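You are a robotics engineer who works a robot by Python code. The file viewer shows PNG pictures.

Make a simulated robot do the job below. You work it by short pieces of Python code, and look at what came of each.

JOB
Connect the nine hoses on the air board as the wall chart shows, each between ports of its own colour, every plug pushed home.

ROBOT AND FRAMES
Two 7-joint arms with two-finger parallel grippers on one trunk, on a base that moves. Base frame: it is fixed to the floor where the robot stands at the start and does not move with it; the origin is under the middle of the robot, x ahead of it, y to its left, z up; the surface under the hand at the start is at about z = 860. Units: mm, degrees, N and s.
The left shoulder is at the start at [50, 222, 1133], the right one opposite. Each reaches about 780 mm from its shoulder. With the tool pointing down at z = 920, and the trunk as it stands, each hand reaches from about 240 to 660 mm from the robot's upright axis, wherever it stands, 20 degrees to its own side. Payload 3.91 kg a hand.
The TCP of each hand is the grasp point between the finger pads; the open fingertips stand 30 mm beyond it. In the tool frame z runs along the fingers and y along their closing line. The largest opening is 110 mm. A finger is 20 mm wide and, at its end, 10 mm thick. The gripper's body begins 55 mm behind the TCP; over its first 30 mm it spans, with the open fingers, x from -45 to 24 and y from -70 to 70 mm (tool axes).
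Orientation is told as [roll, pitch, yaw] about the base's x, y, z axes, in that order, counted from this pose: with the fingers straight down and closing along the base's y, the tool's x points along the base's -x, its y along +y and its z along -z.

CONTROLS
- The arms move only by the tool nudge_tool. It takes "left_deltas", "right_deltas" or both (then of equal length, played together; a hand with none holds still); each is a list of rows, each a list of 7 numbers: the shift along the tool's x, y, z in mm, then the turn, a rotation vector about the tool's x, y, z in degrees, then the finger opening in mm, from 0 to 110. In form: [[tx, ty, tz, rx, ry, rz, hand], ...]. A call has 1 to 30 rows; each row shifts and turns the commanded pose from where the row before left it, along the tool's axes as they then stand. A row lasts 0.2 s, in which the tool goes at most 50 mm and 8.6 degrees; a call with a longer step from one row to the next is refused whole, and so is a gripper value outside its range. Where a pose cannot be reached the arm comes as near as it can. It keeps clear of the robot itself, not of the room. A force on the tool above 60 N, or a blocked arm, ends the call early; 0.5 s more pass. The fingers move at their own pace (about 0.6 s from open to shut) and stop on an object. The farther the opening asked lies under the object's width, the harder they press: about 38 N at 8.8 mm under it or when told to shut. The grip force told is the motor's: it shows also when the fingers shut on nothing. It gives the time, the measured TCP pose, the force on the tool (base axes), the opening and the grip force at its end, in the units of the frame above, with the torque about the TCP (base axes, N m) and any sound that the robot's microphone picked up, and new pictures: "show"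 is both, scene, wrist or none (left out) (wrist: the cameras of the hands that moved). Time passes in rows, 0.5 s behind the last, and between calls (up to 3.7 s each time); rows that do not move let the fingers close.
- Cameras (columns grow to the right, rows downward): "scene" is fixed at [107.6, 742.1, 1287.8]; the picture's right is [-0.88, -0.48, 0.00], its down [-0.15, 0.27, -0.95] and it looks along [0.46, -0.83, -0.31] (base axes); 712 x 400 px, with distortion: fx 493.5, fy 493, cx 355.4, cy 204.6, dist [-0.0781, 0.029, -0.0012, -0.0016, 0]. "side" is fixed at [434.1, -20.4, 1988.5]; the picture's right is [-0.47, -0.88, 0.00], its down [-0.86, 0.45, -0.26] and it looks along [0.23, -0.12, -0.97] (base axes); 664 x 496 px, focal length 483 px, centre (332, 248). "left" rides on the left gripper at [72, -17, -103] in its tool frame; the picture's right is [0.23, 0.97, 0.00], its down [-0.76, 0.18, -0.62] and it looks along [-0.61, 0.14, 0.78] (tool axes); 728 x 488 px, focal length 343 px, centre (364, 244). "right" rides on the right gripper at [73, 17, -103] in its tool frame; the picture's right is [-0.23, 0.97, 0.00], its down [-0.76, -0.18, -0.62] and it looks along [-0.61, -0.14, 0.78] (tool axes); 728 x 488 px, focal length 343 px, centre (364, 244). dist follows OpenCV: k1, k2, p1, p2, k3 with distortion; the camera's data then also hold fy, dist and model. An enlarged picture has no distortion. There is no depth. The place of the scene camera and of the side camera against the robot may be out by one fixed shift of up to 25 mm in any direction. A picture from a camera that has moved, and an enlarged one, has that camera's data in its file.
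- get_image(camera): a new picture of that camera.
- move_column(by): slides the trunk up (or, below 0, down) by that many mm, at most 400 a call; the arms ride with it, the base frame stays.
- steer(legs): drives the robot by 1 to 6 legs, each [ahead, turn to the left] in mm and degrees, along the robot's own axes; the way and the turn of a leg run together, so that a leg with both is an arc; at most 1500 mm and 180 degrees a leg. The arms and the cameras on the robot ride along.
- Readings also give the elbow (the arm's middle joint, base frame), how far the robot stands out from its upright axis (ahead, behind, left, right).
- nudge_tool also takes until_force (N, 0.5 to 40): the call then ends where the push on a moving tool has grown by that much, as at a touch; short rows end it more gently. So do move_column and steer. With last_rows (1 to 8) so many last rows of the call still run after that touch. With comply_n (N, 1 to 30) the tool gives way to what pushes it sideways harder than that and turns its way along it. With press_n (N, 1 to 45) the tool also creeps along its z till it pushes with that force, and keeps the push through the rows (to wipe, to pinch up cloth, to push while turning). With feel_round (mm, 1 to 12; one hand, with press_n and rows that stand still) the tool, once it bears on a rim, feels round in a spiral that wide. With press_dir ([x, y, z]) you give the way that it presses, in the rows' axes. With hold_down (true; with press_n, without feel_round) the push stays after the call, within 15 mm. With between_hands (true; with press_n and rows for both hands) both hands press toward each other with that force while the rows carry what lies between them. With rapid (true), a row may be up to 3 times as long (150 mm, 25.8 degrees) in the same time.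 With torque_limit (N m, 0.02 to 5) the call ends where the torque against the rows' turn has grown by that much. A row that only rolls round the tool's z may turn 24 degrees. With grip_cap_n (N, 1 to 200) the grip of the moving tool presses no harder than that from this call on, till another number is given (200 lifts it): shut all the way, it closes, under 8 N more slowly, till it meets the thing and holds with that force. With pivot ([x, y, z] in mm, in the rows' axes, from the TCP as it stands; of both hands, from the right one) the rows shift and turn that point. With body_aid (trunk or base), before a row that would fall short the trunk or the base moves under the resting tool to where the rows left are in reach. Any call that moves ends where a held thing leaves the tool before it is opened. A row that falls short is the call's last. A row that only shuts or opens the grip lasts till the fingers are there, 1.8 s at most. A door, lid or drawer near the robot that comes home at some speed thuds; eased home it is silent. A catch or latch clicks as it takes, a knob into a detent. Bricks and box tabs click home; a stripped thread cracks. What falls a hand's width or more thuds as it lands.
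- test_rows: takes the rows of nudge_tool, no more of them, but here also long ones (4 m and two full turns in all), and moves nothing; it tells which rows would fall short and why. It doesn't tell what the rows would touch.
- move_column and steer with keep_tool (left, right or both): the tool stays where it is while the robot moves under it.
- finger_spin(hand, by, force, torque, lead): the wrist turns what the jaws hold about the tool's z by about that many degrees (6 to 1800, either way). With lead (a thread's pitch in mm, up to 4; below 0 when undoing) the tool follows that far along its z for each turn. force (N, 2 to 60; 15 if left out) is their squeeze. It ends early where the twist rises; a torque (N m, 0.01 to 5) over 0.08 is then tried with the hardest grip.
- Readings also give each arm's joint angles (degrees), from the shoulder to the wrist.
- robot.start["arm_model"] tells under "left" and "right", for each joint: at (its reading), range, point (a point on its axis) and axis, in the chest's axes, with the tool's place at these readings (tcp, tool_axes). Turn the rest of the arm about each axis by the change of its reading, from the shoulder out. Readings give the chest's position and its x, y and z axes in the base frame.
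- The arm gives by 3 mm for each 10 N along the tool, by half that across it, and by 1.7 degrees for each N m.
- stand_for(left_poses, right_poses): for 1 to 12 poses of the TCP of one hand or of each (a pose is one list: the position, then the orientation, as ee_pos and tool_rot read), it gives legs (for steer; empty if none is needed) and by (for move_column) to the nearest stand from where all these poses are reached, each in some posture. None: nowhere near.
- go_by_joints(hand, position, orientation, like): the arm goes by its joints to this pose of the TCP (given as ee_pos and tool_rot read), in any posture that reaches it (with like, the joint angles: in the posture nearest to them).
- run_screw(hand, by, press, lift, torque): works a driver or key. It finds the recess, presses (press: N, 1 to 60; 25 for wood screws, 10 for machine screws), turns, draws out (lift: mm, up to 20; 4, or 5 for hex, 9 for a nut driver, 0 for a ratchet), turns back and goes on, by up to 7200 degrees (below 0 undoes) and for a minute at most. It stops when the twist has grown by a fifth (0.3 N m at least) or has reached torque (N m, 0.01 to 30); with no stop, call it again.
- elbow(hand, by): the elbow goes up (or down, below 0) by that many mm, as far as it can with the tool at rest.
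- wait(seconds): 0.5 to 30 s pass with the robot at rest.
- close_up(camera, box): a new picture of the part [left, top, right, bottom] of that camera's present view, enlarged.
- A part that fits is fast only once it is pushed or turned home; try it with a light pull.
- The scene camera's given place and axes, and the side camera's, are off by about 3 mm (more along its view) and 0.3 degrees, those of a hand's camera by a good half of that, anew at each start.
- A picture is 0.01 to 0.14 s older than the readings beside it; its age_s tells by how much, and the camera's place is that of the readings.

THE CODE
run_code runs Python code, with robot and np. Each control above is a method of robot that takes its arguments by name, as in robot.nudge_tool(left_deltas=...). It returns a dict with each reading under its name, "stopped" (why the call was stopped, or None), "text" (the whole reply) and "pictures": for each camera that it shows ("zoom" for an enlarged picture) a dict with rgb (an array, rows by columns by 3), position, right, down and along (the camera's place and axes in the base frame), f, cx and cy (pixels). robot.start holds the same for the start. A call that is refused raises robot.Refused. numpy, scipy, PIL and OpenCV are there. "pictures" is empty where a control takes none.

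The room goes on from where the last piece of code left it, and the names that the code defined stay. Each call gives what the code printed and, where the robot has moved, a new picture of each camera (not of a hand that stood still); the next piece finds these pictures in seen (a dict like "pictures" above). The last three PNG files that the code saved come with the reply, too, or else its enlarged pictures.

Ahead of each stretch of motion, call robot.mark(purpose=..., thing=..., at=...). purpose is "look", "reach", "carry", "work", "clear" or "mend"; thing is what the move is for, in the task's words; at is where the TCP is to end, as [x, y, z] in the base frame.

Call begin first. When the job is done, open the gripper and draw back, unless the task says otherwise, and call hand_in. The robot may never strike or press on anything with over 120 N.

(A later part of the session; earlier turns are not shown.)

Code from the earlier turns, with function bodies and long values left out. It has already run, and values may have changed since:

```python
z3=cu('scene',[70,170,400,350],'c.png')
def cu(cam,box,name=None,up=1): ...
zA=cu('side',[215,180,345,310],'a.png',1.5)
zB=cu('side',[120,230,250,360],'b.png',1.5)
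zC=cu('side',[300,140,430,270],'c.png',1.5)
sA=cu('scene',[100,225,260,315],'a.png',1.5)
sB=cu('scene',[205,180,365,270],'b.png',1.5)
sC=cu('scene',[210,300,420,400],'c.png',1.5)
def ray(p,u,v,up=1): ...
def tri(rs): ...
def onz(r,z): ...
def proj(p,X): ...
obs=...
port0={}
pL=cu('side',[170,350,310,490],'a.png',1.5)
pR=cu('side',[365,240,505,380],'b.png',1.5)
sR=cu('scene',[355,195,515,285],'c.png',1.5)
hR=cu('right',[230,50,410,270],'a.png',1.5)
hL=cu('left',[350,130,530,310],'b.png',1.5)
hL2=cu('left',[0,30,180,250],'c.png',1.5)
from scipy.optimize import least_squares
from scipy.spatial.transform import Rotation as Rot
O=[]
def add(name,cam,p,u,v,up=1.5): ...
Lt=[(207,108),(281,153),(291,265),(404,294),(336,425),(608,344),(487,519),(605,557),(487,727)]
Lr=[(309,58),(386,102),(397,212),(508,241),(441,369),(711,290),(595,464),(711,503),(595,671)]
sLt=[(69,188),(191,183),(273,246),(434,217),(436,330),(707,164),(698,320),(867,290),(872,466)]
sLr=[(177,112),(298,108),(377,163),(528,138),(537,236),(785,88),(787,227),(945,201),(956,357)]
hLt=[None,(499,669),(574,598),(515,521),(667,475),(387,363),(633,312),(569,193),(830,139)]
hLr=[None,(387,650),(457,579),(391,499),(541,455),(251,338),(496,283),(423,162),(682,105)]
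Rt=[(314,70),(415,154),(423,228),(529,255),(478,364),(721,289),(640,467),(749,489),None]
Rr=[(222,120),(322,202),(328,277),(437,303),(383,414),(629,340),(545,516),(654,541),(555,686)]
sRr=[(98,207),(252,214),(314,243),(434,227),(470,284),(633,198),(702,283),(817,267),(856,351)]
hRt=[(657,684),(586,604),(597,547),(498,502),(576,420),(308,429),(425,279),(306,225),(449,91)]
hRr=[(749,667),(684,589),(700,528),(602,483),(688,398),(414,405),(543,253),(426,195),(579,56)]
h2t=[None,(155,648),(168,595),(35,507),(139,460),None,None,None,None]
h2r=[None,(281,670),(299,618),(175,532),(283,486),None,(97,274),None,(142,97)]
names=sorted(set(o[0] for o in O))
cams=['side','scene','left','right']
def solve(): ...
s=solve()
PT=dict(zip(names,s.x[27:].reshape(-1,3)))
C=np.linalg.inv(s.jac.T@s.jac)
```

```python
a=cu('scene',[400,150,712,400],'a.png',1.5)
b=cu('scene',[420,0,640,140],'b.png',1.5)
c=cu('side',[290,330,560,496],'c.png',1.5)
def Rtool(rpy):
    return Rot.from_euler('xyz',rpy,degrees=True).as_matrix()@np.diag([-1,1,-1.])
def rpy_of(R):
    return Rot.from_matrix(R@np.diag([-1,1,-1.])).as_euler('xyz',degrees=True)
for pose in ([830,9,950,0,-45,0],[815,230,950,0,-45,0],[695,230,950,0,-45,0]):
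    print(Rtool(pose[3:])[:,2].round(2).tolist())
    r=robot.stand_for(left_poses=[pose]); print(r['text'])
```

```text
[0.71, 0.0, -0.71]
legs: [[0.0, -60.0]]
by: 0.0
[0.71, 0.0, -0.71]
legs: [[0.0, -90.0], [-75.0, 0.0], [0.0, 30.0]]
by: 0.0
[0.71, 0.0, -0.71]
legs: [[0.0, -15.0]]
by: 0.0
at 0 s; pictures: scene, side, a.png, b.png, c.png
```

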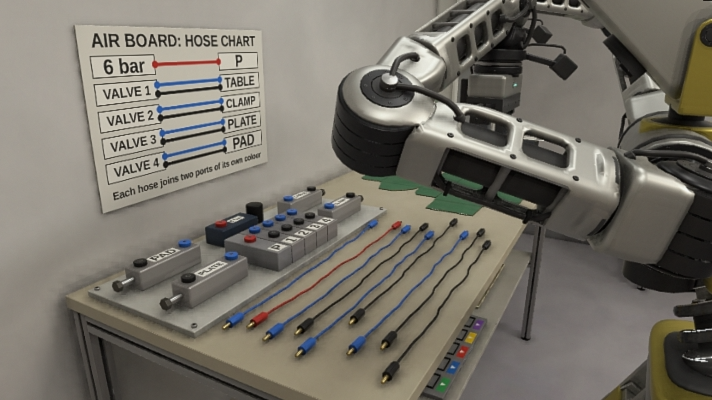

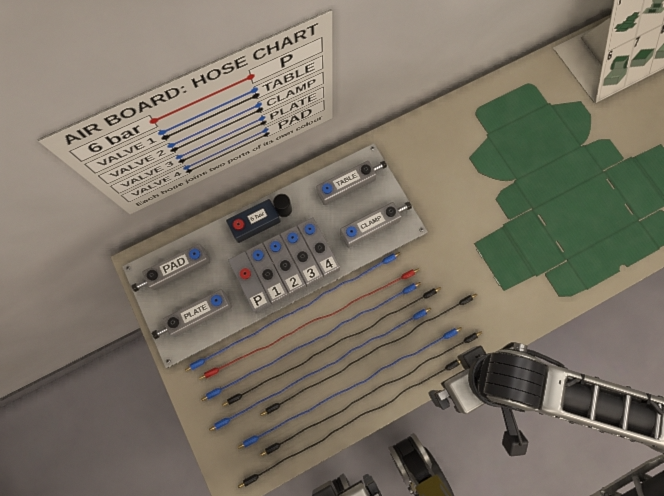

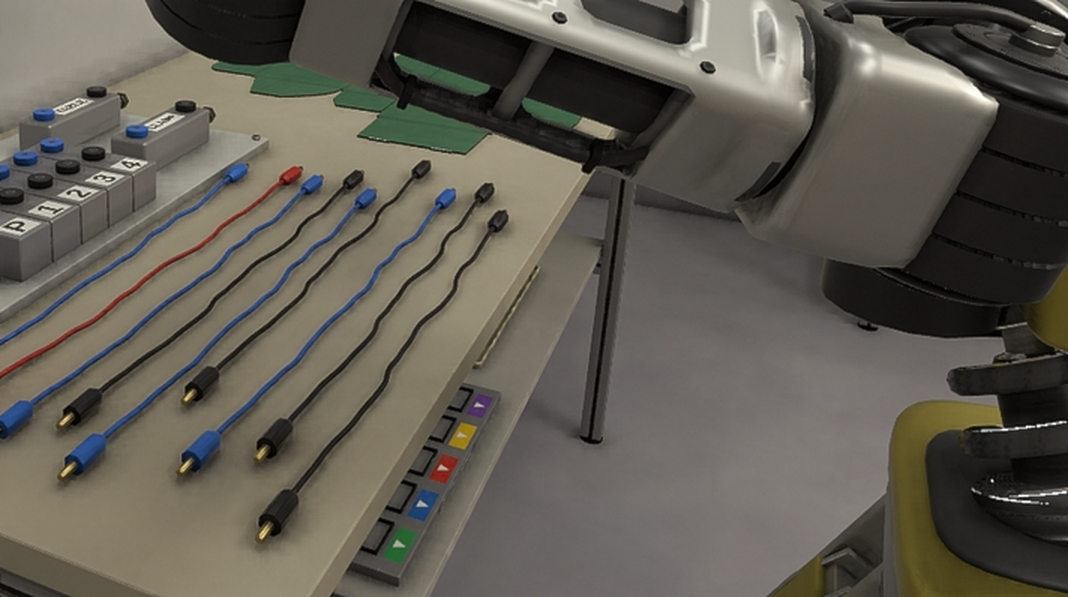

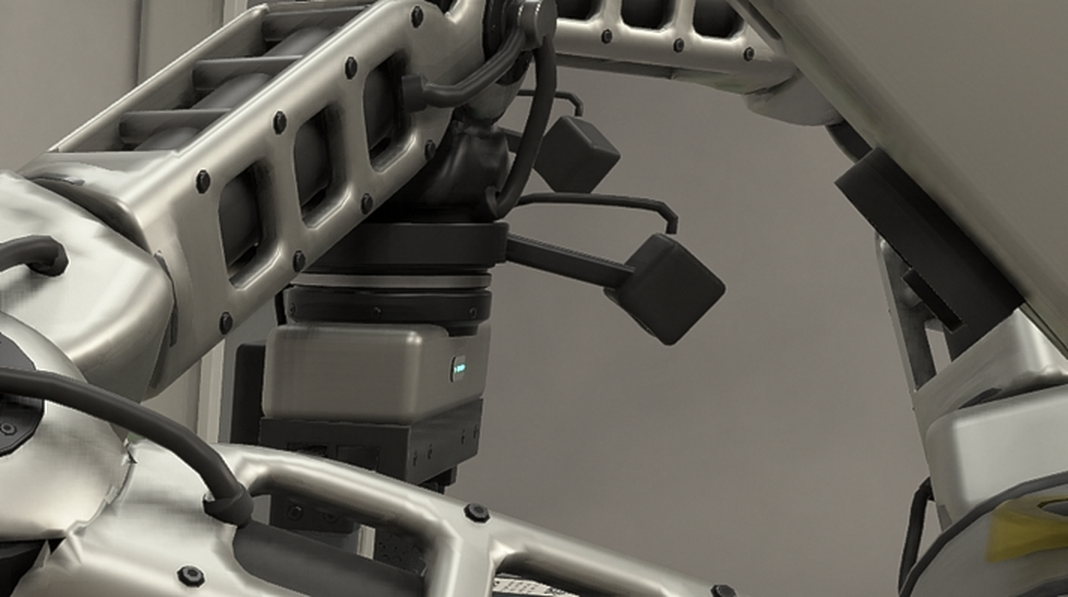

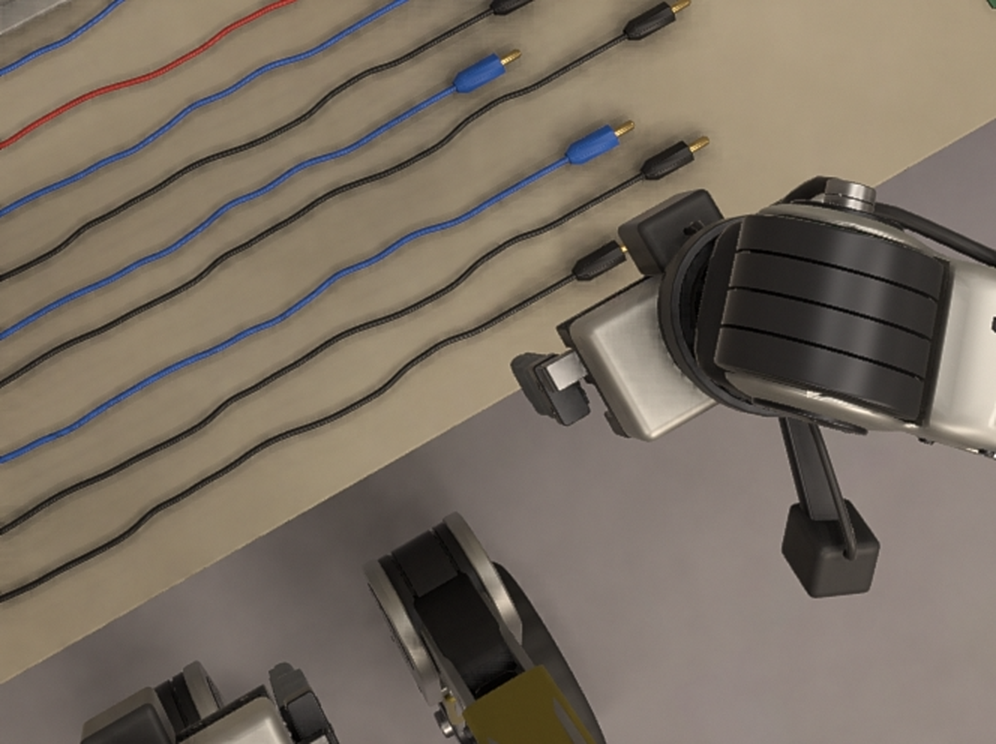

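```python
cp=s.x[3:27].reshape(4,6); SH=s.x[:3]
def fix(p,cam):
    i=cams.index(cam); R=Rot.from_rotvec(np.radians(cp[i,3:])).as_matrix(); q=dict(p)
    q['position']=p['position']+cp[i,:3]+(SH if i<2 else 0)
    for k in('right','down','along'): q[k]=R@p[k]
    return q
c_=fix(c,'side');a_=fix(a,'scene')
print('edge',onz(ray(c_,0,682,1.5),857),onz(ray(c_,996,120,1.5),857),onz(ray(a_,310,590,1.5),857),onz(ray(a_,585,175,1.5),857))
S0=fix(robot.start['pictures']['side'],'side')
print('back corner',onz(ray(S0,111,254),857),onz(ray(S0,555,44),857))
print('leg foot',onz(ray(a_,592,441,1.5),0))
for z in (300,400,500,600,650,700): print(z,'shelf edge',onz(ray(a_,440,597,1.5),z),onz(ray(a_,600,262,1.5),z),'knee',onz(ray(c_,410,530,1.5),z))
for z in (100,200,300): print('base',z,onz(ray(c_,505,562,1.5),z))
bb=fix(cu('scene',[60,10,300,220]),'scene'); zz=fix(cu('side',[20,0,350,230],'b.png',1.5),'side')
print(tri([ray(bb,155,28),ray(S0,39,140)]),tri([ray(bb,215,385),ray(S0,130,214)]),tri([ray(bb,525,290),ray(S0,333,119)]))
d=cu('side',[370,420,470,496],'a.png',1.2)
e=cu('scene',[560,250,712,400],'c.png',1.2)
```

```text
edge [300.9 154.8 857. ] [ 298.  -537.9  857. ] [301.7 272.3 857. ] [ 296.1 -472.9  857. ]
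back corner [944.  311.9 857. ] [ 931.1 -962.2  857. ]
leg foot [  352.3 -1348.8     0. ]
300 shelf edge [ 399.3 -413.9  300. ] [  404.3 -1546.5   300. ] knee [ 170.2 -130.6  300. ]
400 shelf edge [ 370.5 -295.9  400. ] [  374.9 -1312.8   400. ] knee [ 186.6 -124.3  400. ]
500 shelf edge [ 341.7 -177.9  500. ] [  345.6 -1079.    500. ] knee [ 203. -118.  500.]
600 shelf edge [312.8 -59.8 600. ] [ 316.3 -845.3  600. ] knee [ 219.4 -111.7  600. ]
650 shelf edge [298.4  -0.8 650. ] [ 301.6 -728.4  650. ] knee [ 227.5 -108.5  650. ]
700 shelf edge [284.   58.2 700. ] [ 287.  -611.6  700. ] knee [ 235.7 -105.4  700. ]
base 100 [  68.3 -211.   100. ]
base 200 [  88.3 -201.1  200. ]
base 300 [ 108.4 -191.1  300. ]
(array([ 956.2,  205.6, 1317.8]), [0.95, 0.95]) (array([955. , 205.8, 978. ]), [0.24, 0.24]) (array([ 952.1, -293.7,  977.7]), [0.51, 0.51])
at 0 s; pictures: b.png, a.png, c.png
```

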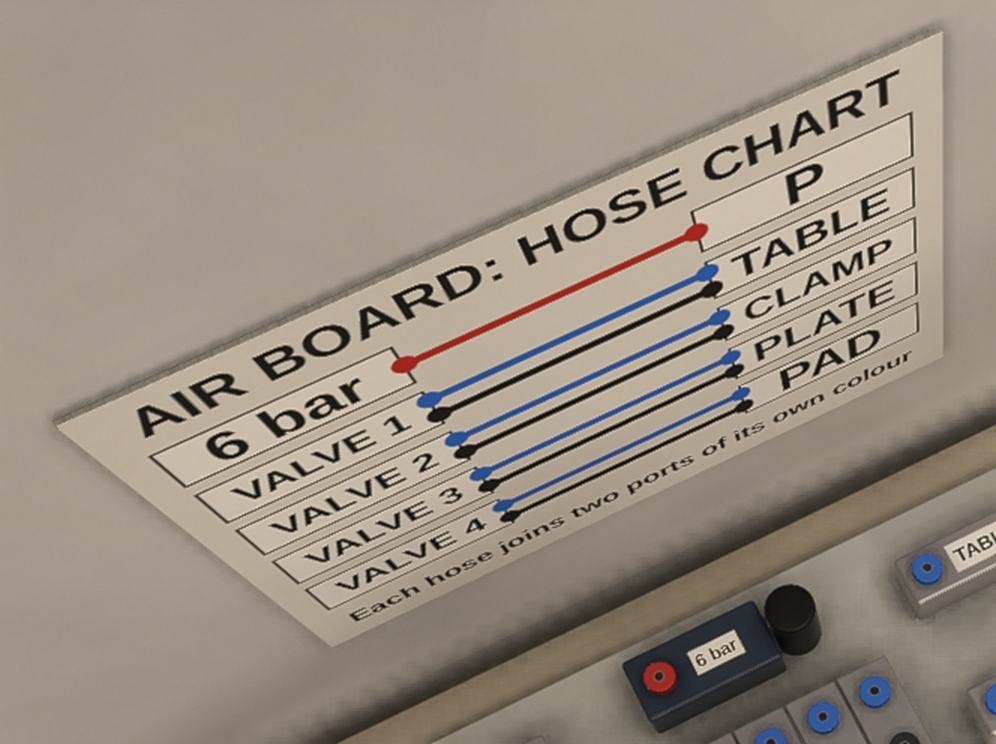

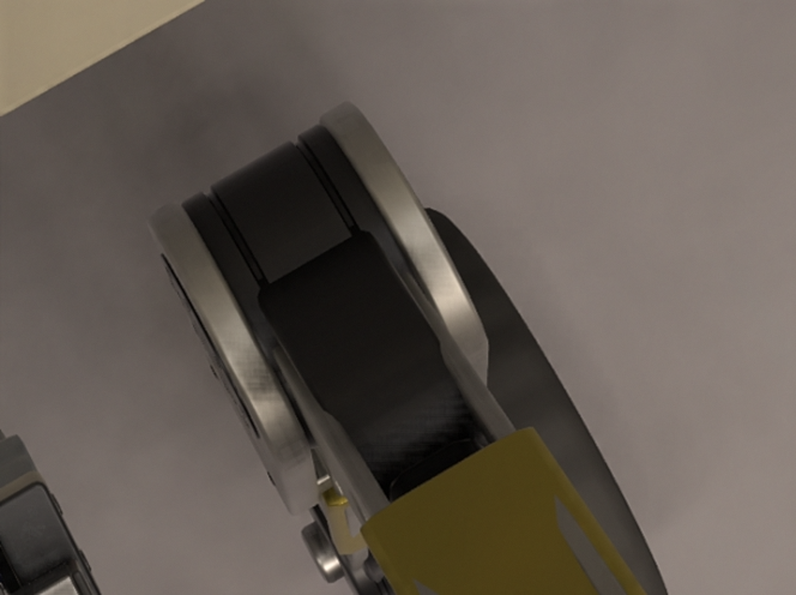

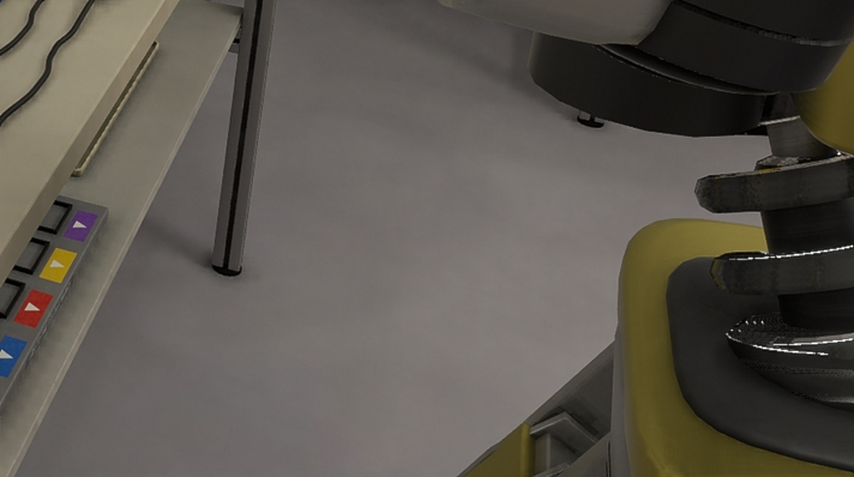

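```python
for x in (680,700,720,740,760,780,800,820,840):
  for pit in (-45,-55):
    r=robot.stand_for(left_poses=[[x,200,950,0,pit,0]],right_poses=[[x,-200,950,0,pit,0]]); print(x,pit,r['text'].replace('\n',' '))
r=robot.test_rows(left_deltas=[[-500,150,200,0,45,0,60]]); print(r['text'])
```

```text
680 -45 legs: [] by: 0.0
680 -55 legs: [] by: -100.0
700 -45 legs: [] by: 0.0
700 -55 legs: [] by: -100.0
720 -45 legs: [] by: 0.0
720 -55 legs: [] by: -100.0
740 -45 legs: None by: None
740 -55 legs: [] by: -100.0
760 -45 legs: None by: None
760 -55 legs: [] by: -100.0
780 -45 legs: None by: None
780 -55 legs: None by: None
800 -45 legs: None by: None
800 -55 legs: None by: None
820 -45 legs: None by: None
820 -55 legs: None by: None
840 -45 legs: None by: None
840 -55 legs: None by: None
left hand would fall short: row 1 (row 1: joint 6 at its end (1 is at the shoulder); short by 254.0 mm and 21.0 degrees; no clear posture reaches the last pose from here; it does with the base 450.0 mm ahead and 0.0 to the left; with body_aid the robot looks for a place from which the rows are in reach)
at 0 s; pictures: scene, side
```

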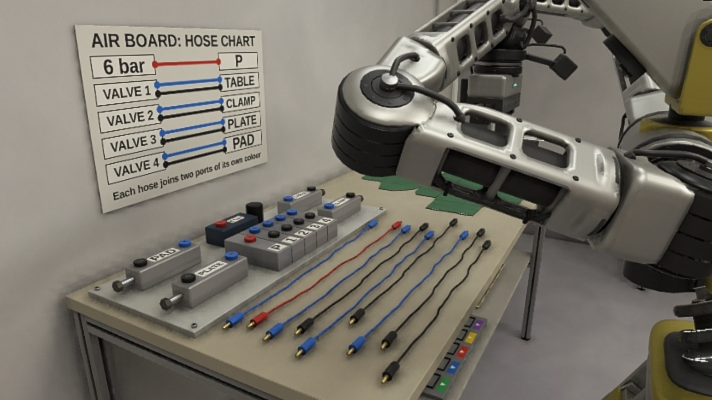

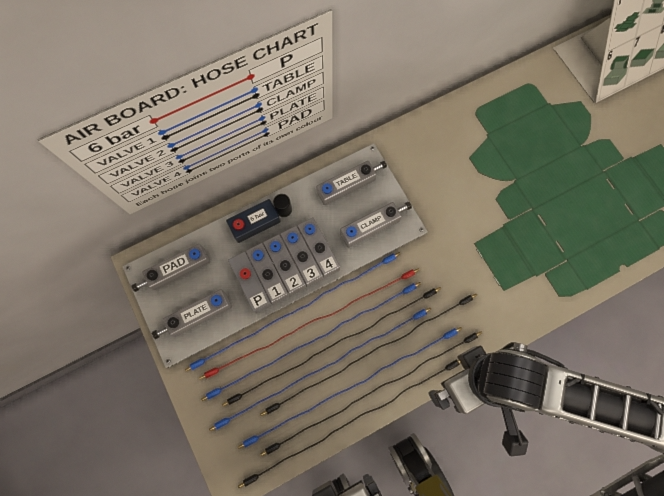

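```python
g=cu('left',[0,0,560,160],'a.png',1.5)
h=cu('left',[380,30,600,180],'b.png',1.5)
i_=cu('scene',[400,230,560,400],'c.png',1.5)
e_=fix(e,'scene')
for nm,(u,v) in {'pelvis front':(620,280),'pelvis top':(650,225),'thigh':(470,470),'thigh2':(610,345)}.items():
    o,dd=ray(e_,u,v,1.2)
    print(nm,[ (o+dd*(y-o[1])/dd[1]).round(0).tolist() for y in (150,100,0,-100,-150)])
```

```text
pelvis front [[45.0, 150.0, 958.0], [39.0, 100.0, 931.0], [27.0, 0.0, 877.0], [15.0, -100.0, 823.0], [9.0, -150.0, 796.0]]
pelvis top [[40.0, 150.0, 984.0], [33.0, 100.0, 959.0], [20.0, 0.0, 909.0], [7.0, -100.0, 859.0], [1.0, -150.0, 834.0]]
thigh [[81.0, 150.0, 856.0], [78.0, 100.0, 821.0], [72.0, 0.0, 749.0], [66.0, -100.0, 678.0], [63.0, -150.0, 642.0]]
thigh2 [[44.0, 150.0, 930.0], [38.0, 100.0, 900.0], [25.0, 0.0, 841.0], [13.0, -100.0, 782.0], [7.0, -150.0, 753.0]]
at 0 s; pictures: a.png, b.png, c.png
```

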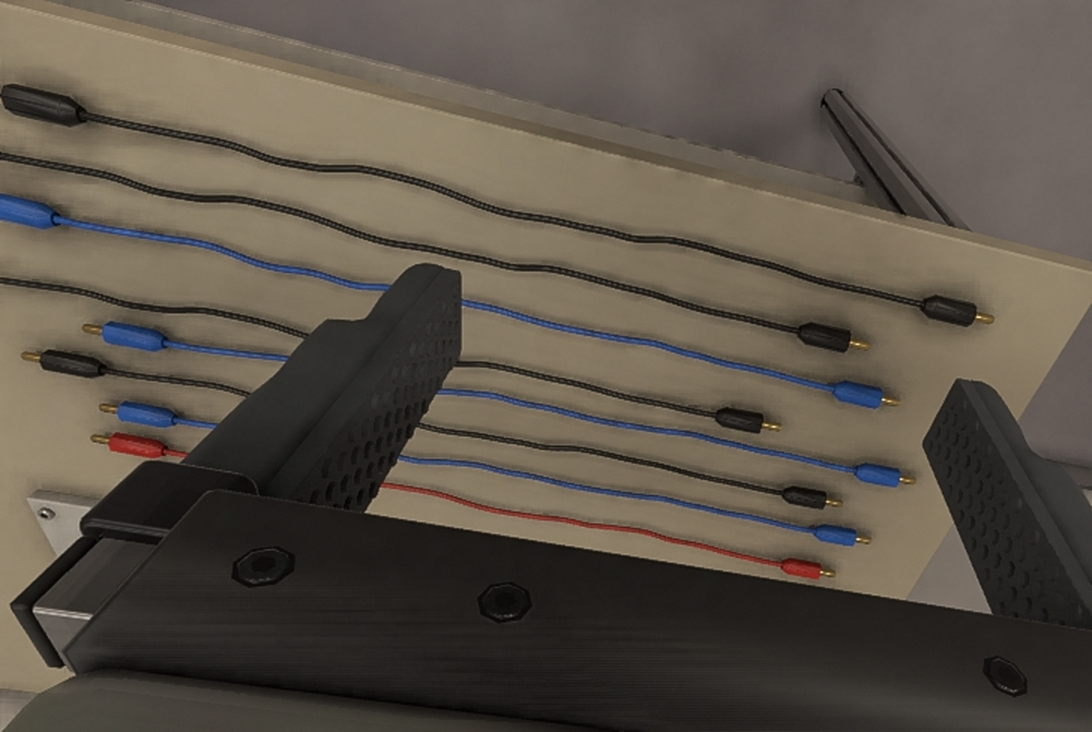

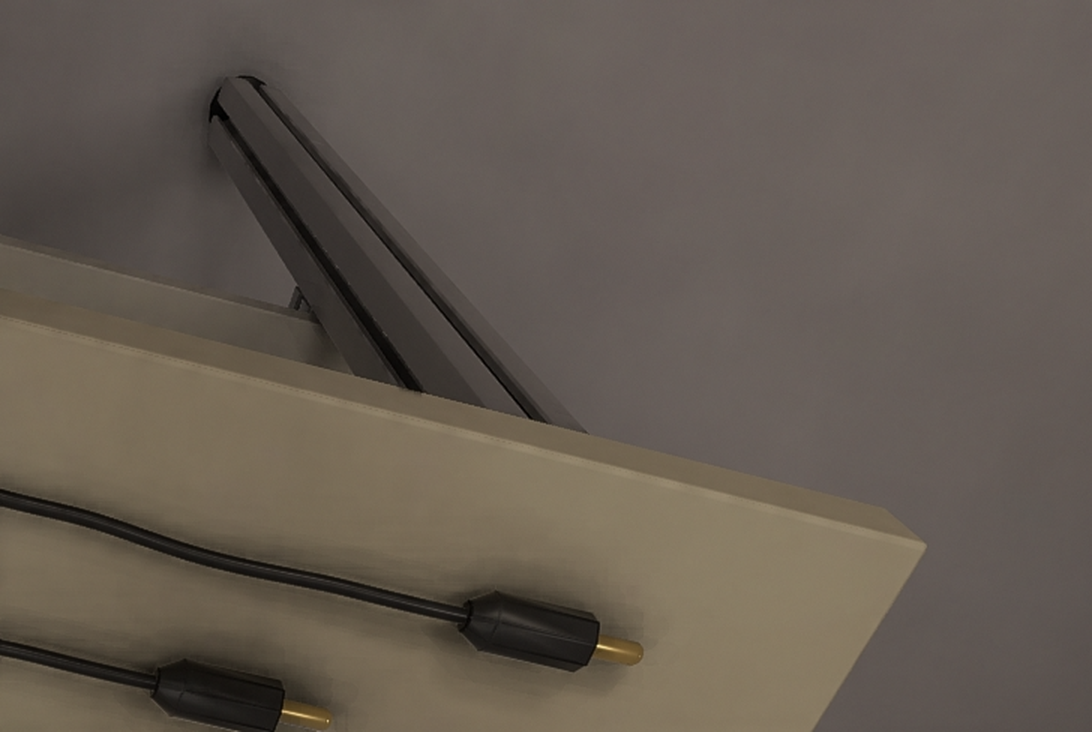

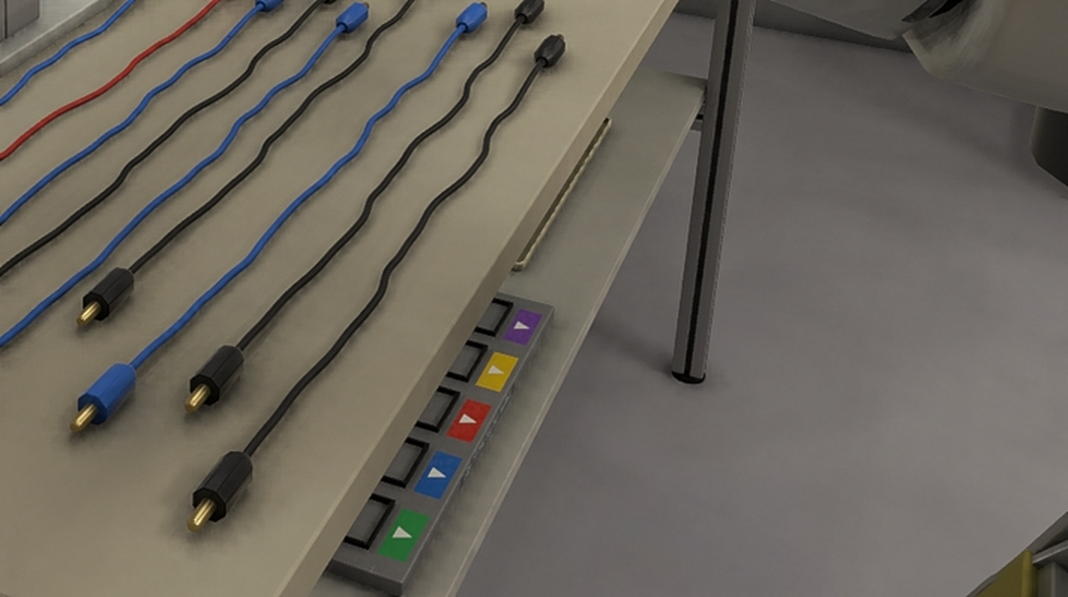

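```python
h_=fix(h,'left'); i2=fix(i_,'scene')
for z in (350,380,400,420,450,500): print(z,onz(ray(h_,100,267,1.5),z),onz(ray(h_,310,319,1.5),z),'|',onz(ray(i2,450,596,1.5),z),onz(ray(i2,705,82,1.5),z))
print(onz(ray(h_,235,100,1.5),0),onz(ray(h_,925,545,1.5),857))
d_=fix(d,'side')
for z in (300,400,450,500,600): print(z,onz(ray(d_,255,165,1.2),z),onz(ray(d_,340,103,1.2),z),onz(ray(d_,155,215,1.2),z))
for z in (100,150,200): print(z,onz(ray(d_,430,208,1.2),z),onz(ray(d_,660,590,1.2),z))
for z in (500,600,700): print(z,onz(ray(d_,445,475,1.2),z))
print(proj(S0,[200,115,450]),proj(S0,[200,-115,450]))
# stands accepted by stand_for: right hand only / left only
for pose in ([760,-40,950,0,-45,0],[780,-40,950,0,-45,0]):
    print(robot.stand_for(left_poses=[pose])['text'].replace('\n',' '))
for y in (-600,-400,0):
  for x in (740,770,800):
    r=robot.stand_for(left_poses=[[x,y+220,1200,0,-45,0]],right_poses=[[x,y-220,1200,0,-45,0]]); print(x,y,r['text'].replace('\n',' '))
```

```text
350 [394.5 176.6 350. ] [394.  288.5 350. ] | [ 399.7 -368.   350. ] [  404.1 -1537.9   350. ]
380 [388.  172.1 380. ] [387.6 280.3 380. ] | [ 390.6 -332.2  380. ] [  394.9 -1464.3   380. ]
400 [383.7 169.2 400. ] [383.3 274.9 400. ] | [ 384.5 -308.3  400. ] [  388.7 -1415.2   400. ]
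420 [379.4 166.2 420. ] [379.  269.4 420. ] | [ 378.4 -284.4  420. ] [  382.5 -1366.1   420. ]
450 [373.  161.7 450. ] [372.5 261.2 450. ] | [ 369.3 -248.6  450. ] [  373.2 -1292.5   450. ]
500 [362.2 154.3 500. ] [361.8 247.6 500. ] | [ 354.1 -188.9  500. ] [  357.8 -1169.8   500. ]
[351.1 285.6   0. ] [300.4 315.2 857. ]
300 [ 161.3 -127.5  300. ] [ 165.6 -170.9  300. ] [163.9 -81.3 300. ]
400 [ 178.2 -121.4  400. ] [ 182.3 -162.2  400. ] [180.6 -77.9 400. ]
450 [ 186.6 -118.3  450. ] [ 190.6 -157.8  450. ] [189.  -76.2 450. ]
500 [ 195.1 -115.3  500. ] [ 198.9 -153.4  500. ] [197.4 -74.6 500. ]
600 [ 212.  -109.1  600. ] [ 215.6 -144.7  600. ] [214.1 -71.2 600. ]
100 [  73.4 -202.   100. ] [-113.8 -211.5  100. ]
150 [  83.3 -197.3  150. ] [ -98.9 -206.5  150. ]
200 [  93.2 -192.6  200. ] [ -84.  -201.6  200. ]
500 [  73.3 -123.4  500. ]
600 [  98.5 -116.7  600. ]
700 [ 123.6 -110.   700. ]
[329.8 476.8] [398.4 437.3]
legs: [[0.0, -60.0]] by: 0.0
legs: [[0.0, -60.0]] by: 0.0
740 -600 legs: None by: None
770 -600 legs: None by: None
800 -600 legs: None by: None
740 -400 legs: None by: None
770 -400 legs: None by: None
800 -400 legs: None by: None
740 0 legs: None by: None
770 0 legs: None by: None
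800 0 legs: None by: None
at 0 s; pictures: scene, side
```

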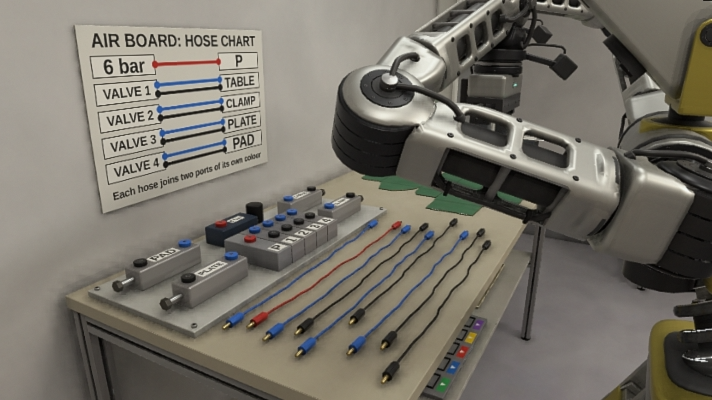

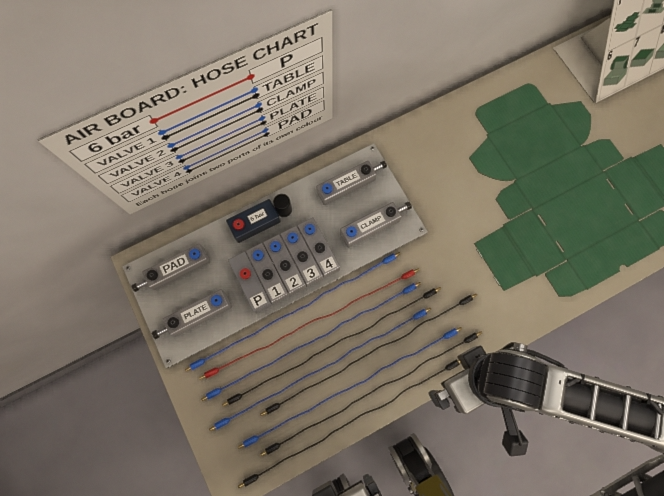

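```python
AM=robot.start['arm_model']
def rotm(ax,a):
    x,y,z=ax; c,s_=np.cos(a),np.sin(a); K=np.array([[0,-z,y],[z,0,-x],[-y,x,0]]); return np.eye(3)+s_*K+(1-c)*K@K
MOD={}
for h in('left','right'):
    m=AM[h]; ax=np.array(m['axis']); ax/=np.linalg.norm(ax,axis=1)[:,None]
    U,_,Vt=np.linalg.svd(np.array(m['tool_axes']).T)
    MOD[h]=dict(at=np.array(m['at']),pt=np.array(m['point']),ax=ax,tcp=np.array(m['tcp']),R=U@Vt,rng=np.array(m['range']))
def fk(h,q,full=False):
    m=MOD[h]; R=np.eye(3); t=np.zeros(3); P=[];A=[]
    for i in range(7):
        P.append(R@m['pt'][i]+t); A.append(R@m['ax'][i])
        Ri=rotm(m['ax'][i],np.radians(q[i]-m['at'][i])); t=R@(m['pt'][i]-Ri@m['pt'][i])+t; R=R@Ri
    p=R@m['tcp']+t; Rt_=R@m['R']
    return (p,Rt_,np.array(P),np.array(A)) if full else (p,Rt_)
for h in MOD:
    p,R,P,A=fk(h,[0,0,0,0,0,0,0],True); print(h,p,R.round(2).tolist()); print(P); print(A.round(2).tolist())
# finger shape
f1=cu('left',[60,110,300,290],'a.png',1.4)
f2=cu('side',[340,235,420,295],'b.png',1.4)
f3=cu('side',[155,335,235,395],'c.png',1.4)
```

```text
left [  50.   222.1 -775.5] [[-1.0, 0.0, 0.0], [0.0, 1.0, -0.0], [-0.0, -0.0, -1.0]]
[[  50.   157.8    0. ]
 [  50.   222.2    0. ]
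 [  50.   222.3  -89.3]
 [  70.1  222.2 -297.6]
 [  50.1  222.2 -389.8]
 [  50.1  222.1 -585.5]
 [  50.   222.1 -640.5]]
[[0.0, -1.0, 0.0], [1.0, 0.0, 0.0], [-0.0, 0.0, 1.0], [-0.0, -1.0, 0.0], [0.0, 0.0, 1.0], [-0.0, -1.0, 0.0], [-0.0, 0.0, 1.0]]
right [  50.1 -222.1 -775.6] [[-1.0, -0.0, 0.0], [-0.0, 1.0, 0.0], [-0.0, 0.0, -1.0]]
[[  50.  -157.8    0. ]
 [  50.  -222.2    0. ]
 [  50.  -222.2  -89.3]
 [  70.  -222.2 -297.6]
 [  49.9 -222.1 -389.7]
 [  50.1 -222.1 -585.6]
 [  50.1 -222.1 -640.6]]
[[0.0, -1.0, 0.0], [-1.0, 0.0, 0.0], [-0.0, -0.0, -1.0], [0.0, -1.0, -0.0], [-0.0, 0.0, -1.0], [0.0, -1.0, -0.0], [0.0, 0.0, -1.0]]
at 0 s; pictures: a.png, b.png, c.png
```

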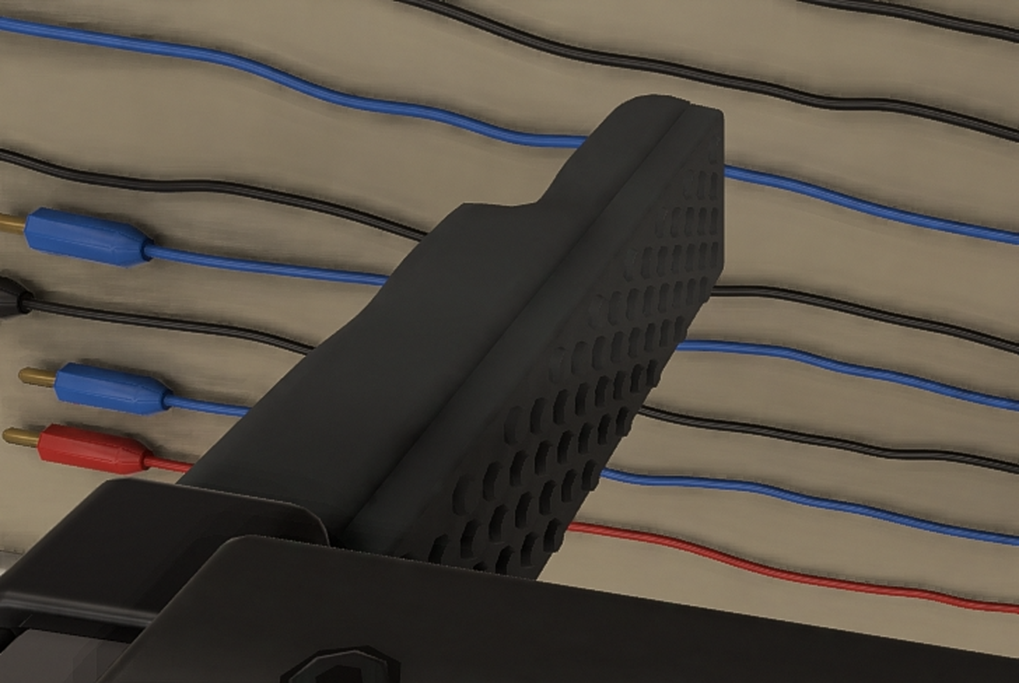

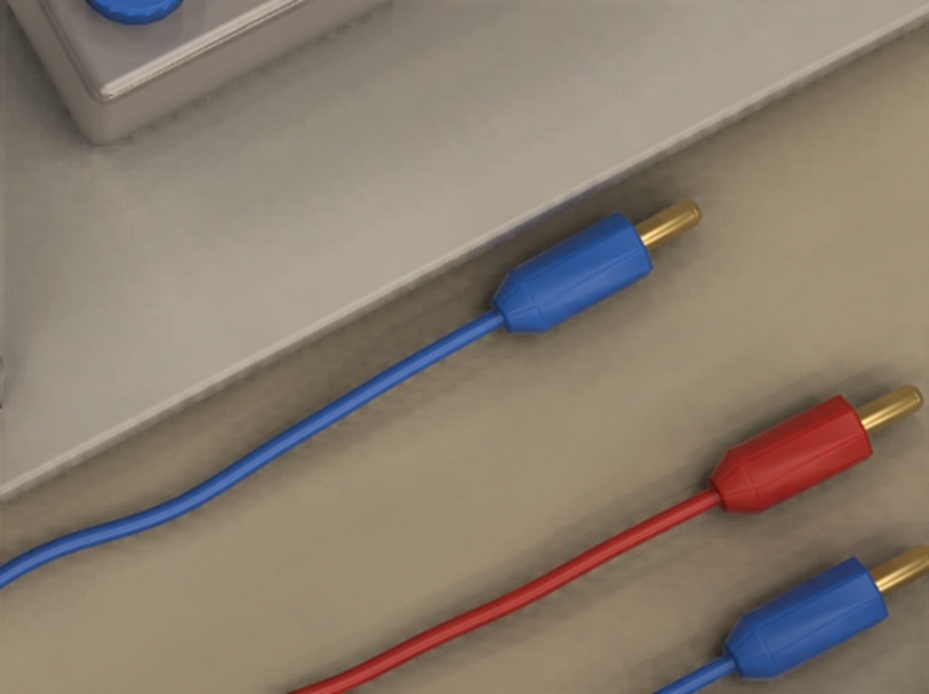

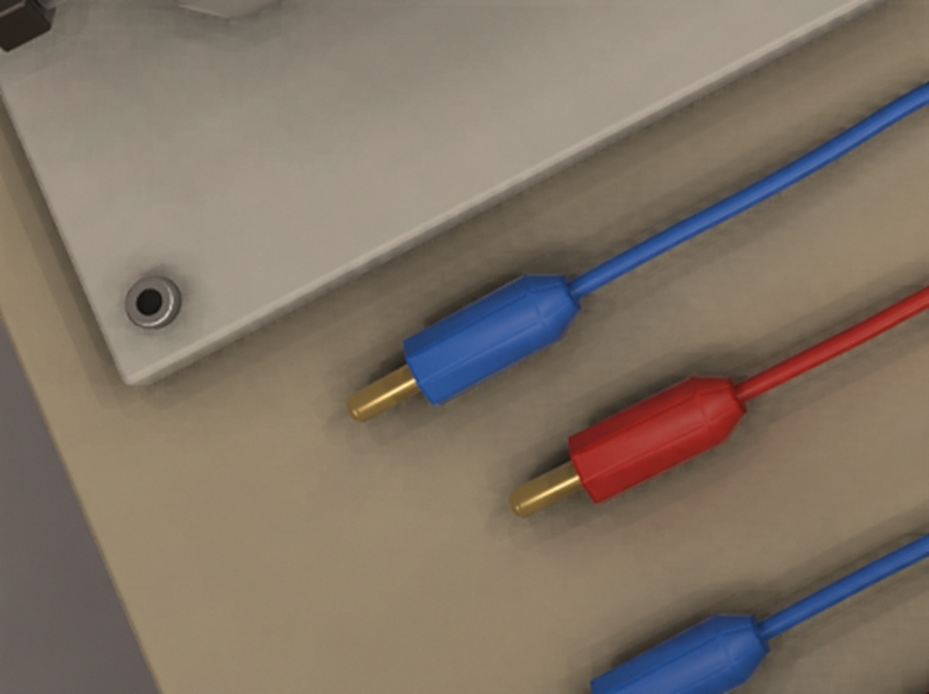

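```python
F2=fix(f2,'side');F3=fix(f3,'side')
print('board corner',tri([ray(F3,130,380,1.4),ray(fix(z3,'scene'),273,352)]))
sR_=fix(sR,'scene'); zC_=fix(zC,'side')
print('board corner R',tri([ray(zC_,855,525,1.5),ray(sR_,213,93,1.5)]))
for nm,F,pts in(('R1',F2,[(621,212),(652,266),(507,275),(541,331),(641,236),(701,210),(499,317),(640,226),(651,247)]),('L1',F3,[(404,345),(436,404),(525,274),(559,333),(349,412),(577,288),(406,365),(418,391)])):
    print(nm,[onz(ray(F,u,v,1.4),865.5)[:2].round(1).tolist() for u,v in pts])
print('edge',onz(ray(F2,560,203,1.4),868),onz(ray(F2,560,212,1.4),857),onz(ray(F3,450,213,1.4),868))
# finger tip corners in tool frame, on the pad plane y=-55
st=robot.start
Rl=Rtool(st['left_tool_rot']);pl=np.array(st['left_ee_pos'])
for u,v in((722,110),(722,275),(690,102),(540,578),(345,540)):
    o,dd=ray(f1,u,v,1.4); o=Rl.T@(o-pl); dd=Rl.T@dd; print(o+dd*(-55-o[1])/dd[1])
print('table',tri([ray(h_,925,545,1.5),ray(fix(z3,'scene'),0,0)])[0][2])
bk=fix(zB,'side'); print('table back corner',tri([ray(bk,73,152,1.5),ray(fix(cu('scene',[40,260,140,330],'a.png'),'scene'),0,0)]))
```

```text
board corner (array([635.8, 295.4, 867.9]), [0.31, 0.31])
board corner R (array([ 634.6, -381.9,  869.6]), [0.31, 0.31])
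R1 [[627.3, -284.5], [614.4, -284.5], [626.6, -257.3], [613.2, -257.7], [620.9, -285.6], [619.9, -299.2], [619.7, -251.5], [622.9, -286.5], [618.0, -286.3]]
L1 [[617.2, 246.5], [604.2, 245.5], [618.5, 220.3], [605.2, 219.1], [610.6, 260.9], [611.4, 212.5], [613.6, 247.6], [608.0, 247.6]]
edge [ 634.4 -273.9  868. ] [ 634.6 -275.4  857. ] [635.6 228.  868. ]
[  9.4 -55.   32. ]
[-10.7 -55.   32. ]
[ 14.5 -55.   21.4]
[-11.3 -55.  -20.1]
[ 13.  -55.  -43.5]
table 1067.448325104456
table back corner (array([936.3, 327.5, 923.3]), [38.08, 38.08])
at 0 s; pictures: a.png
```

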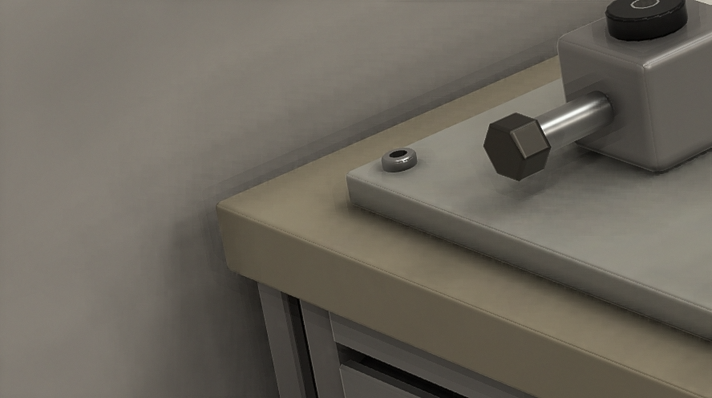

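```python
Ry=lambda a:rotm((0,1,0),np.radians(a)); Rx=lambda a:rotm((1,0,0),np.radians(a)); Rz=lambda a:rotm((0,0,1),np.radians(a))
R0=np.diag([-1,1,-1.]); MIR=np.diag([1,-1,1.])
RNG=MOD['left']['rng']
def ik_all(h,p,R,chest,psis=np.arange(-180,180,5),head=0):
    p=Rz(-head)@(np.array(p)-chest); R=Rz(-head)@R
    if h=='right': p=MIR@p; R=MIR@R@MIR
    W=p-190*R[:,2]-np.array([50,222.2,0]); D=np.linalg.norm(W)
    u=np.array([20,0,-297.6]); f=np.array([-20,0,-287.9])
    lu,lf=np.linalg.norm(u),np.linalg.norm(f)
    c=(D*D-lu*lu-lf*lf)/(2*lu*lf)
    if c>1: return []
    q4=np.degrees(np.arccos(c)+np.arctan(20/297.6)+np.arctan(20/287.9))
    w0=u+Ry(-q4)@f; n=W/D; n0=w0/D
    e0=u-n0*(u@n0); e0/=np.linalg.norm(e0)
    dn=np.array([0,0,-1.]); r1=dn-n*(dn@n); r1/=np.linalg.norm(r1); r2=np.cross(n,r1)
    out=[]
    for ps in psis:
        e=np.cos(np.radians(ps))*r1+np.sin(np.radians(ps))*r2
        Rs=np.c_[n,e,np.cross(n,e)]@np.c_[n0,e0,np.cross(n0,e0)].T
        a=Rot.from_matrix(Rs).as_euler('YXZ',degrees=True)
        Rw=(Rs@Ry(-q4)).T@R@R0.T
        b=Rot.from_matrix(Rw).as_euler('ZYZ',degrees=True)
        wr=lambda x:(x+180)%360-180
        for si,(q1,q2,q3) in enumerate(((-a[0],a[1],a[2]),(wr(-a[0]+180),wr(180-a[1]),wr(a[2]+180)))):
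            for wi,(q5,q6,q7) in enumerate(((b[0],-b[1],b[2]),(wr(b[0]+180),b[1],wr(b[2]+180)))):
                q=np.array([q1,q2,q3,q4,q5,q6,q7]); mg=np.minimum(q-RNG[:,0],RNG[:,1]-q).min()
                el=Rs@u+np.array([50,222.2,0])
                if h=='right': el=MIR@el
                out.append((ps,si,wi,mg,q,Rz(head)@el+chest))
    return out
ch=np.array([-0.8,-0.4,1134.])
for h in('left','right'):
    sol=ik_all(h,st[h+'_ee_pos'],Rtool(st[h+'_tool_rot']),ch,np.arange(-180,180,1))
    b_=min(sol,key=lambda x:np.abs(x[4]-st[h+'_joint angles']).max()); print(h,b_)
def Rgrasp(h,al=45,opt='B',yaw=0):
    sg=1 if h=='left' else -1
    return Rz(yaw)@(Rz(-90*sg)@Ry(al)@R0 if opt=='B' else Rz(90*sg)@Ry(-al)@R0)
def Rins(h,be=45,opt='B',yaw=0):
    return Rz(yaw)@(Ry(-be)@R0 if opt=='B' else Ry(-be)@Rz(180)@R0)
print(Rgrasp('left').round(2).tolist(),Rins('left').round(2).tolist())
def summ(sol):
    o=[]
    for si in(0,1):
        for wi in(0,1):
            ok=[x for x in sol if x[1]==si and x[2]==wi and x[3]>3]
            if ok:
                b=max(ok,key=lambda x:x[3]); ps=[x[0] for x in ok]
                o.append(f's{si}w{wi} psi {min(ps)}..{max(ps)}({len(ps)}) best {b[0]} m{b[3]:.0f} q{b[4].round().astype(int).tolist()}')
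    return '\n      '.join(o)
for opt in 'BA':
  for bx in (125,):
    chest=np.array([bx,0,1134.])
    for x,y in((610,236),(340,234),(447,129)):
        R=Rgrasp('left',45,opt); print(opt,bx,'grasp',x,y,'\n     ',summ(ik_all('left',np.array([x,y,866])-30*R[:,2],R,chest)))
    for x,y in((846,9),(829,230),(709,1),(709,-131)):
        R=Rins('left',45,opt,-15); print(opt,bx,'ins',x,y,'\n     ',summ(ik_all('left',np.array([x,y,930])-30*R[:,2],R,chest)))
```

```text
left (np.int64(82), 0, 1, np.float64(1.4355894134297529), array([104.5,  21.9, -60.4, 116.4, -60.3, 113.6, -75.6]), array([ 320.4,  316.6, 1214.2]))
right (np.int64(121), 1, 0, np.float64(9.023968875243668), array([-17.6, 138. ,  47.5, 106.1, 139. , -93.3,  45.7]), array([ 131.9, -410.9, 1350.1]))
[[-0.0, 1.0, -0.0], [0.71, 0.0, 0.71], [0.71, 0.0, -0.71]] [[-0.71, 0.0, 0.71], [0.0, 1.0, 0.0], [-0.71, 0.0, -0.71]]
B 125 grasp 610 236 
      s0w0 psi 105..140(8) best 125 m18 q[100, 14, -129, 81, 86, -97, -26]
      s0w1 psi 105..140(8) best 125 m18 q[100, 14, -129, 81, -94, 97, 154]
B 125 grasp 340 234 
      s0w0 psi 105..150(10) best 105 m6 q[92, 22, -121, 138, 89, -108, 30]
      s0w1 psi 105..150(10) best 105 m6 q[92, 22, -121, 138, -91, 108, -150]
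B 125 grasp 447 129 
      s0w0 psi 110..155(10) best 125 m18 q[104, -1, -126, 106, 103, -97, 8]
B 125 ins 846 9 
      s0w0 psi -5..145(31) best 90 m28 q[85, 5, -92, 48, 61, -47, 40]
      s0w1 psi 35..145(23) best 90 m28 q[85, 5, -92, 48, -119, 47, -140]
B 125 ins 829 230 
      s0w0 psi -140..135(40) best 85 m62 q[81, 39, -83, 68, 69, -45, 20]
      s0w1 psi -140..135(20) best 115 m17 q[101, 35, -120, 68, -90, 28, -155]
B 125 ins 709 1 
      s0w0 psi -5..150(32) best 85 m44 q[81, 21, -88, 94, 41, -68, 67]
      s0w1 psi 45..150(22) best 110 m35 q[100, 18, -112, 94, -129, 54, -99]
B 125 ins 709 -131 
      s0w0 psi 20..150(27) best 85 m19 q[83, -4, -90, 72, 41, -69, 69]
      s0w1 psi 55..150(20) best 85 m19 q[83, -4, -90, 72, -139, 69, -111]
A 125 grasp 610 236 
      s0w0 psi 105..140(8) best 125 m18 q[100, 14, -129, 81, 86, -97, 154]
      s0w1 psi 105..140(8) best 125 m18 q[100, 14, -129, 81, -94, 97, -26]
A 125 grasp 340 234 
      s0w0 psi 105..150(10) best 105 m6 q[92, 22, -121, 138, 89, -108, -150]
      s0w1 psi 105..150(10) best 105 m6 q[92, 22, -121, 138, -91, 108, 30]
A 125 grasp 447 129 
      s0w1 psi 110..155(10) best 125 m18 q[104, -1, -126, 106, -77, 97, 8]
A 125 ins 846 9 
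      s0w0 psi 20..145(26) best 90 m28 q[85, 5, -92, 48, 61, -47, -140]
      s0w1 psi 35..145(23) best 90 m28 q[85, 5, -92, 48, -119, 47, 40]
A 125 ins 829 230 
      s0w0 psi -140..135(31) best -15 m19 q[53, -4, 16, 68, 4, -78, 153]
      s0w1 psi -140..135(29) best 90 m56 q[84, 39, -89, 68, -108, 42, 21]
A 125 ins 709 1 
      s0w0 psi 5..150(30) best 85 m44 q[81, 21, -88, 94, 41, -68, -113]
      s0w1 psi 45..150(22) best 110 m35 q[100, 18, -112, 94, -129, 54, 81]
A 125 ins 709 -131 
      s0w0 psi 20..150(27) best 85 m19 q[83, -4, -90, 72, 41, -69, -111]
      s0w1 psi 55..150(20) best 85 m19 q[83, -4, -90, 72, -139, 69, 69]
at 0 s; pictures: none, as the robot has not moved
```

```python
for y in (100,0,-50,-100,-150,-200):
    r=robot.stand_for(left_poses=[[600,y,950,0,-45,-90]],right_poses=[[200,y,950,0,-45,-90]]); print(y,r['text'].replace('\n',' '))
for x in (720,730,740,750):
    r=robot.stand_for(left_poses=[[x,222,1300,0,-10,0]],right_poses=[[x,-222,1300,0,-10,0]]); print(x,r['text'].replace('\n',' '))
for x in (640,660,680,700):
    r=robot.stand_for(left_poses=[[x,222,950,0,0,0]],right_poses=[[x,-222,950,0,0,0]]); print(x,r['text'].replace('\n',' '))
```

```text
100 legs: [[0.0, -90.0], [-225.0, 0.0], [0.0, 60.0]] by: 100.0
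0 legs: [[0.0, -90.0], [-300.0, 0.0], [0.0, 30.0]] by: 100.0
-50 legs: [[0.0, -90.0], [-75.0, 0.0], [0.0, 60.0]] by: 100.0
-100 legs: [[0.0, -30.0]] by: 100.0
-150 legs: [[0.0, -90.0], [-150.0, 0.0], [0.0, 30.0]] by: 100.0
-200 legs: [[0.0, -90.0], [-75.0, 0.0], [0.0, 30.0]] by: 100.0
720 legs: None by: None
730 legs: None by: None
740 legs: None by: None
750 legs: None by: None
640 legs: None by: None
660 legs: None by: None
680 legs: None by: None
700 legs: None by: None
at 0 s; pictures: scene, side
```

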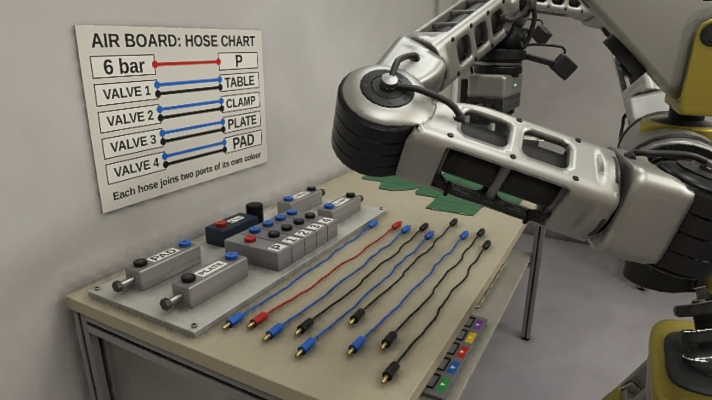

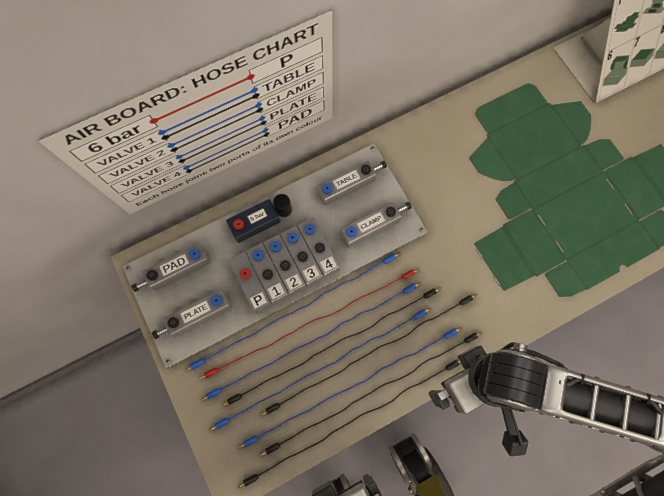

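```python
def brief(r):
    print('t',r['time_s'],'stopped:',r['stopped'])
    for h in('left','right'):
        if h+'_ee_pos' in r: print(' ',h,r[h+'_ee_pos'],r[h+'_tool_rot'],'F',r[h+'_wrist_force'],'T',r[h+'_wrist_torque'],'gap',r[h+'_finger_gap'],r[h+'_finger_force'],'q',np.round(r[h+'_joint angles']).astype(int).tolist())
    known=('left_','right_','time_s','trunk travel','robot x','stands out','chest','at ')
    for l in r['text'].split('\n'):
        if not l.startswith(known): print('  >',l)
robot.mark(purpose='reach',thing='red hose',at=[579,236,950])
r=robot.steer(legs=[[115,0]]); print(r['text']); last=r
```

```text
time_s: 4.4
left_ee_pos: [353.4, 58.8, 1146.9]
left_tool_rot: [0.1, -0.1, -0.1]
left_wrist_force: [0.1, -0.5, 0.0]
left_wrist_torque: [-0.03, -0.02, -0.01]
left_finger_gap: 110.2
left_finger_force: 0.1
left_joint angles: [104.6, 21.8, -60.5, 116.4, -60.1, 113.4, -75.5]
left_elbow: [403.5, 320.3, 1211.5]
right_ee_pos: [421.6, -216.6, 1192.1]
right_tool_rot: [0.0, -0.2, -0.2]
right_wrist_force: [0.9, -0.1, -0.3]
right_wrist_torque: [0.03, 0.03, 0.0]
right_finger_gap: 109.9
right_finger_force: 0.0
right_joint angles: [-17.7, 137.4, 48.1, 106.3, 138.8, -93.9, 46.0]
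right_elbow: [211.4, -414.0, 1346.7]
trunk travel left (down, up): [-375.0, 107.0]
robot x, y, heading: [79.9, -2.0, 0.1]
stands out: [389.0, 293.0, 383.0, 486.0]
chest position: [79.5, 0.3, 1133.1]
chest axes: [[1.0, -0.0015, 0.0], [0.0015, 1.0, 0.0], [0.0, 0.0, 1.0]]
stops so far: 1
stopped in leg 1: the robot was blocked (the scanner: something stands in the base's way); the commanded pose is now the measured one
at 4 s; pictures: scene, right, left, side
```

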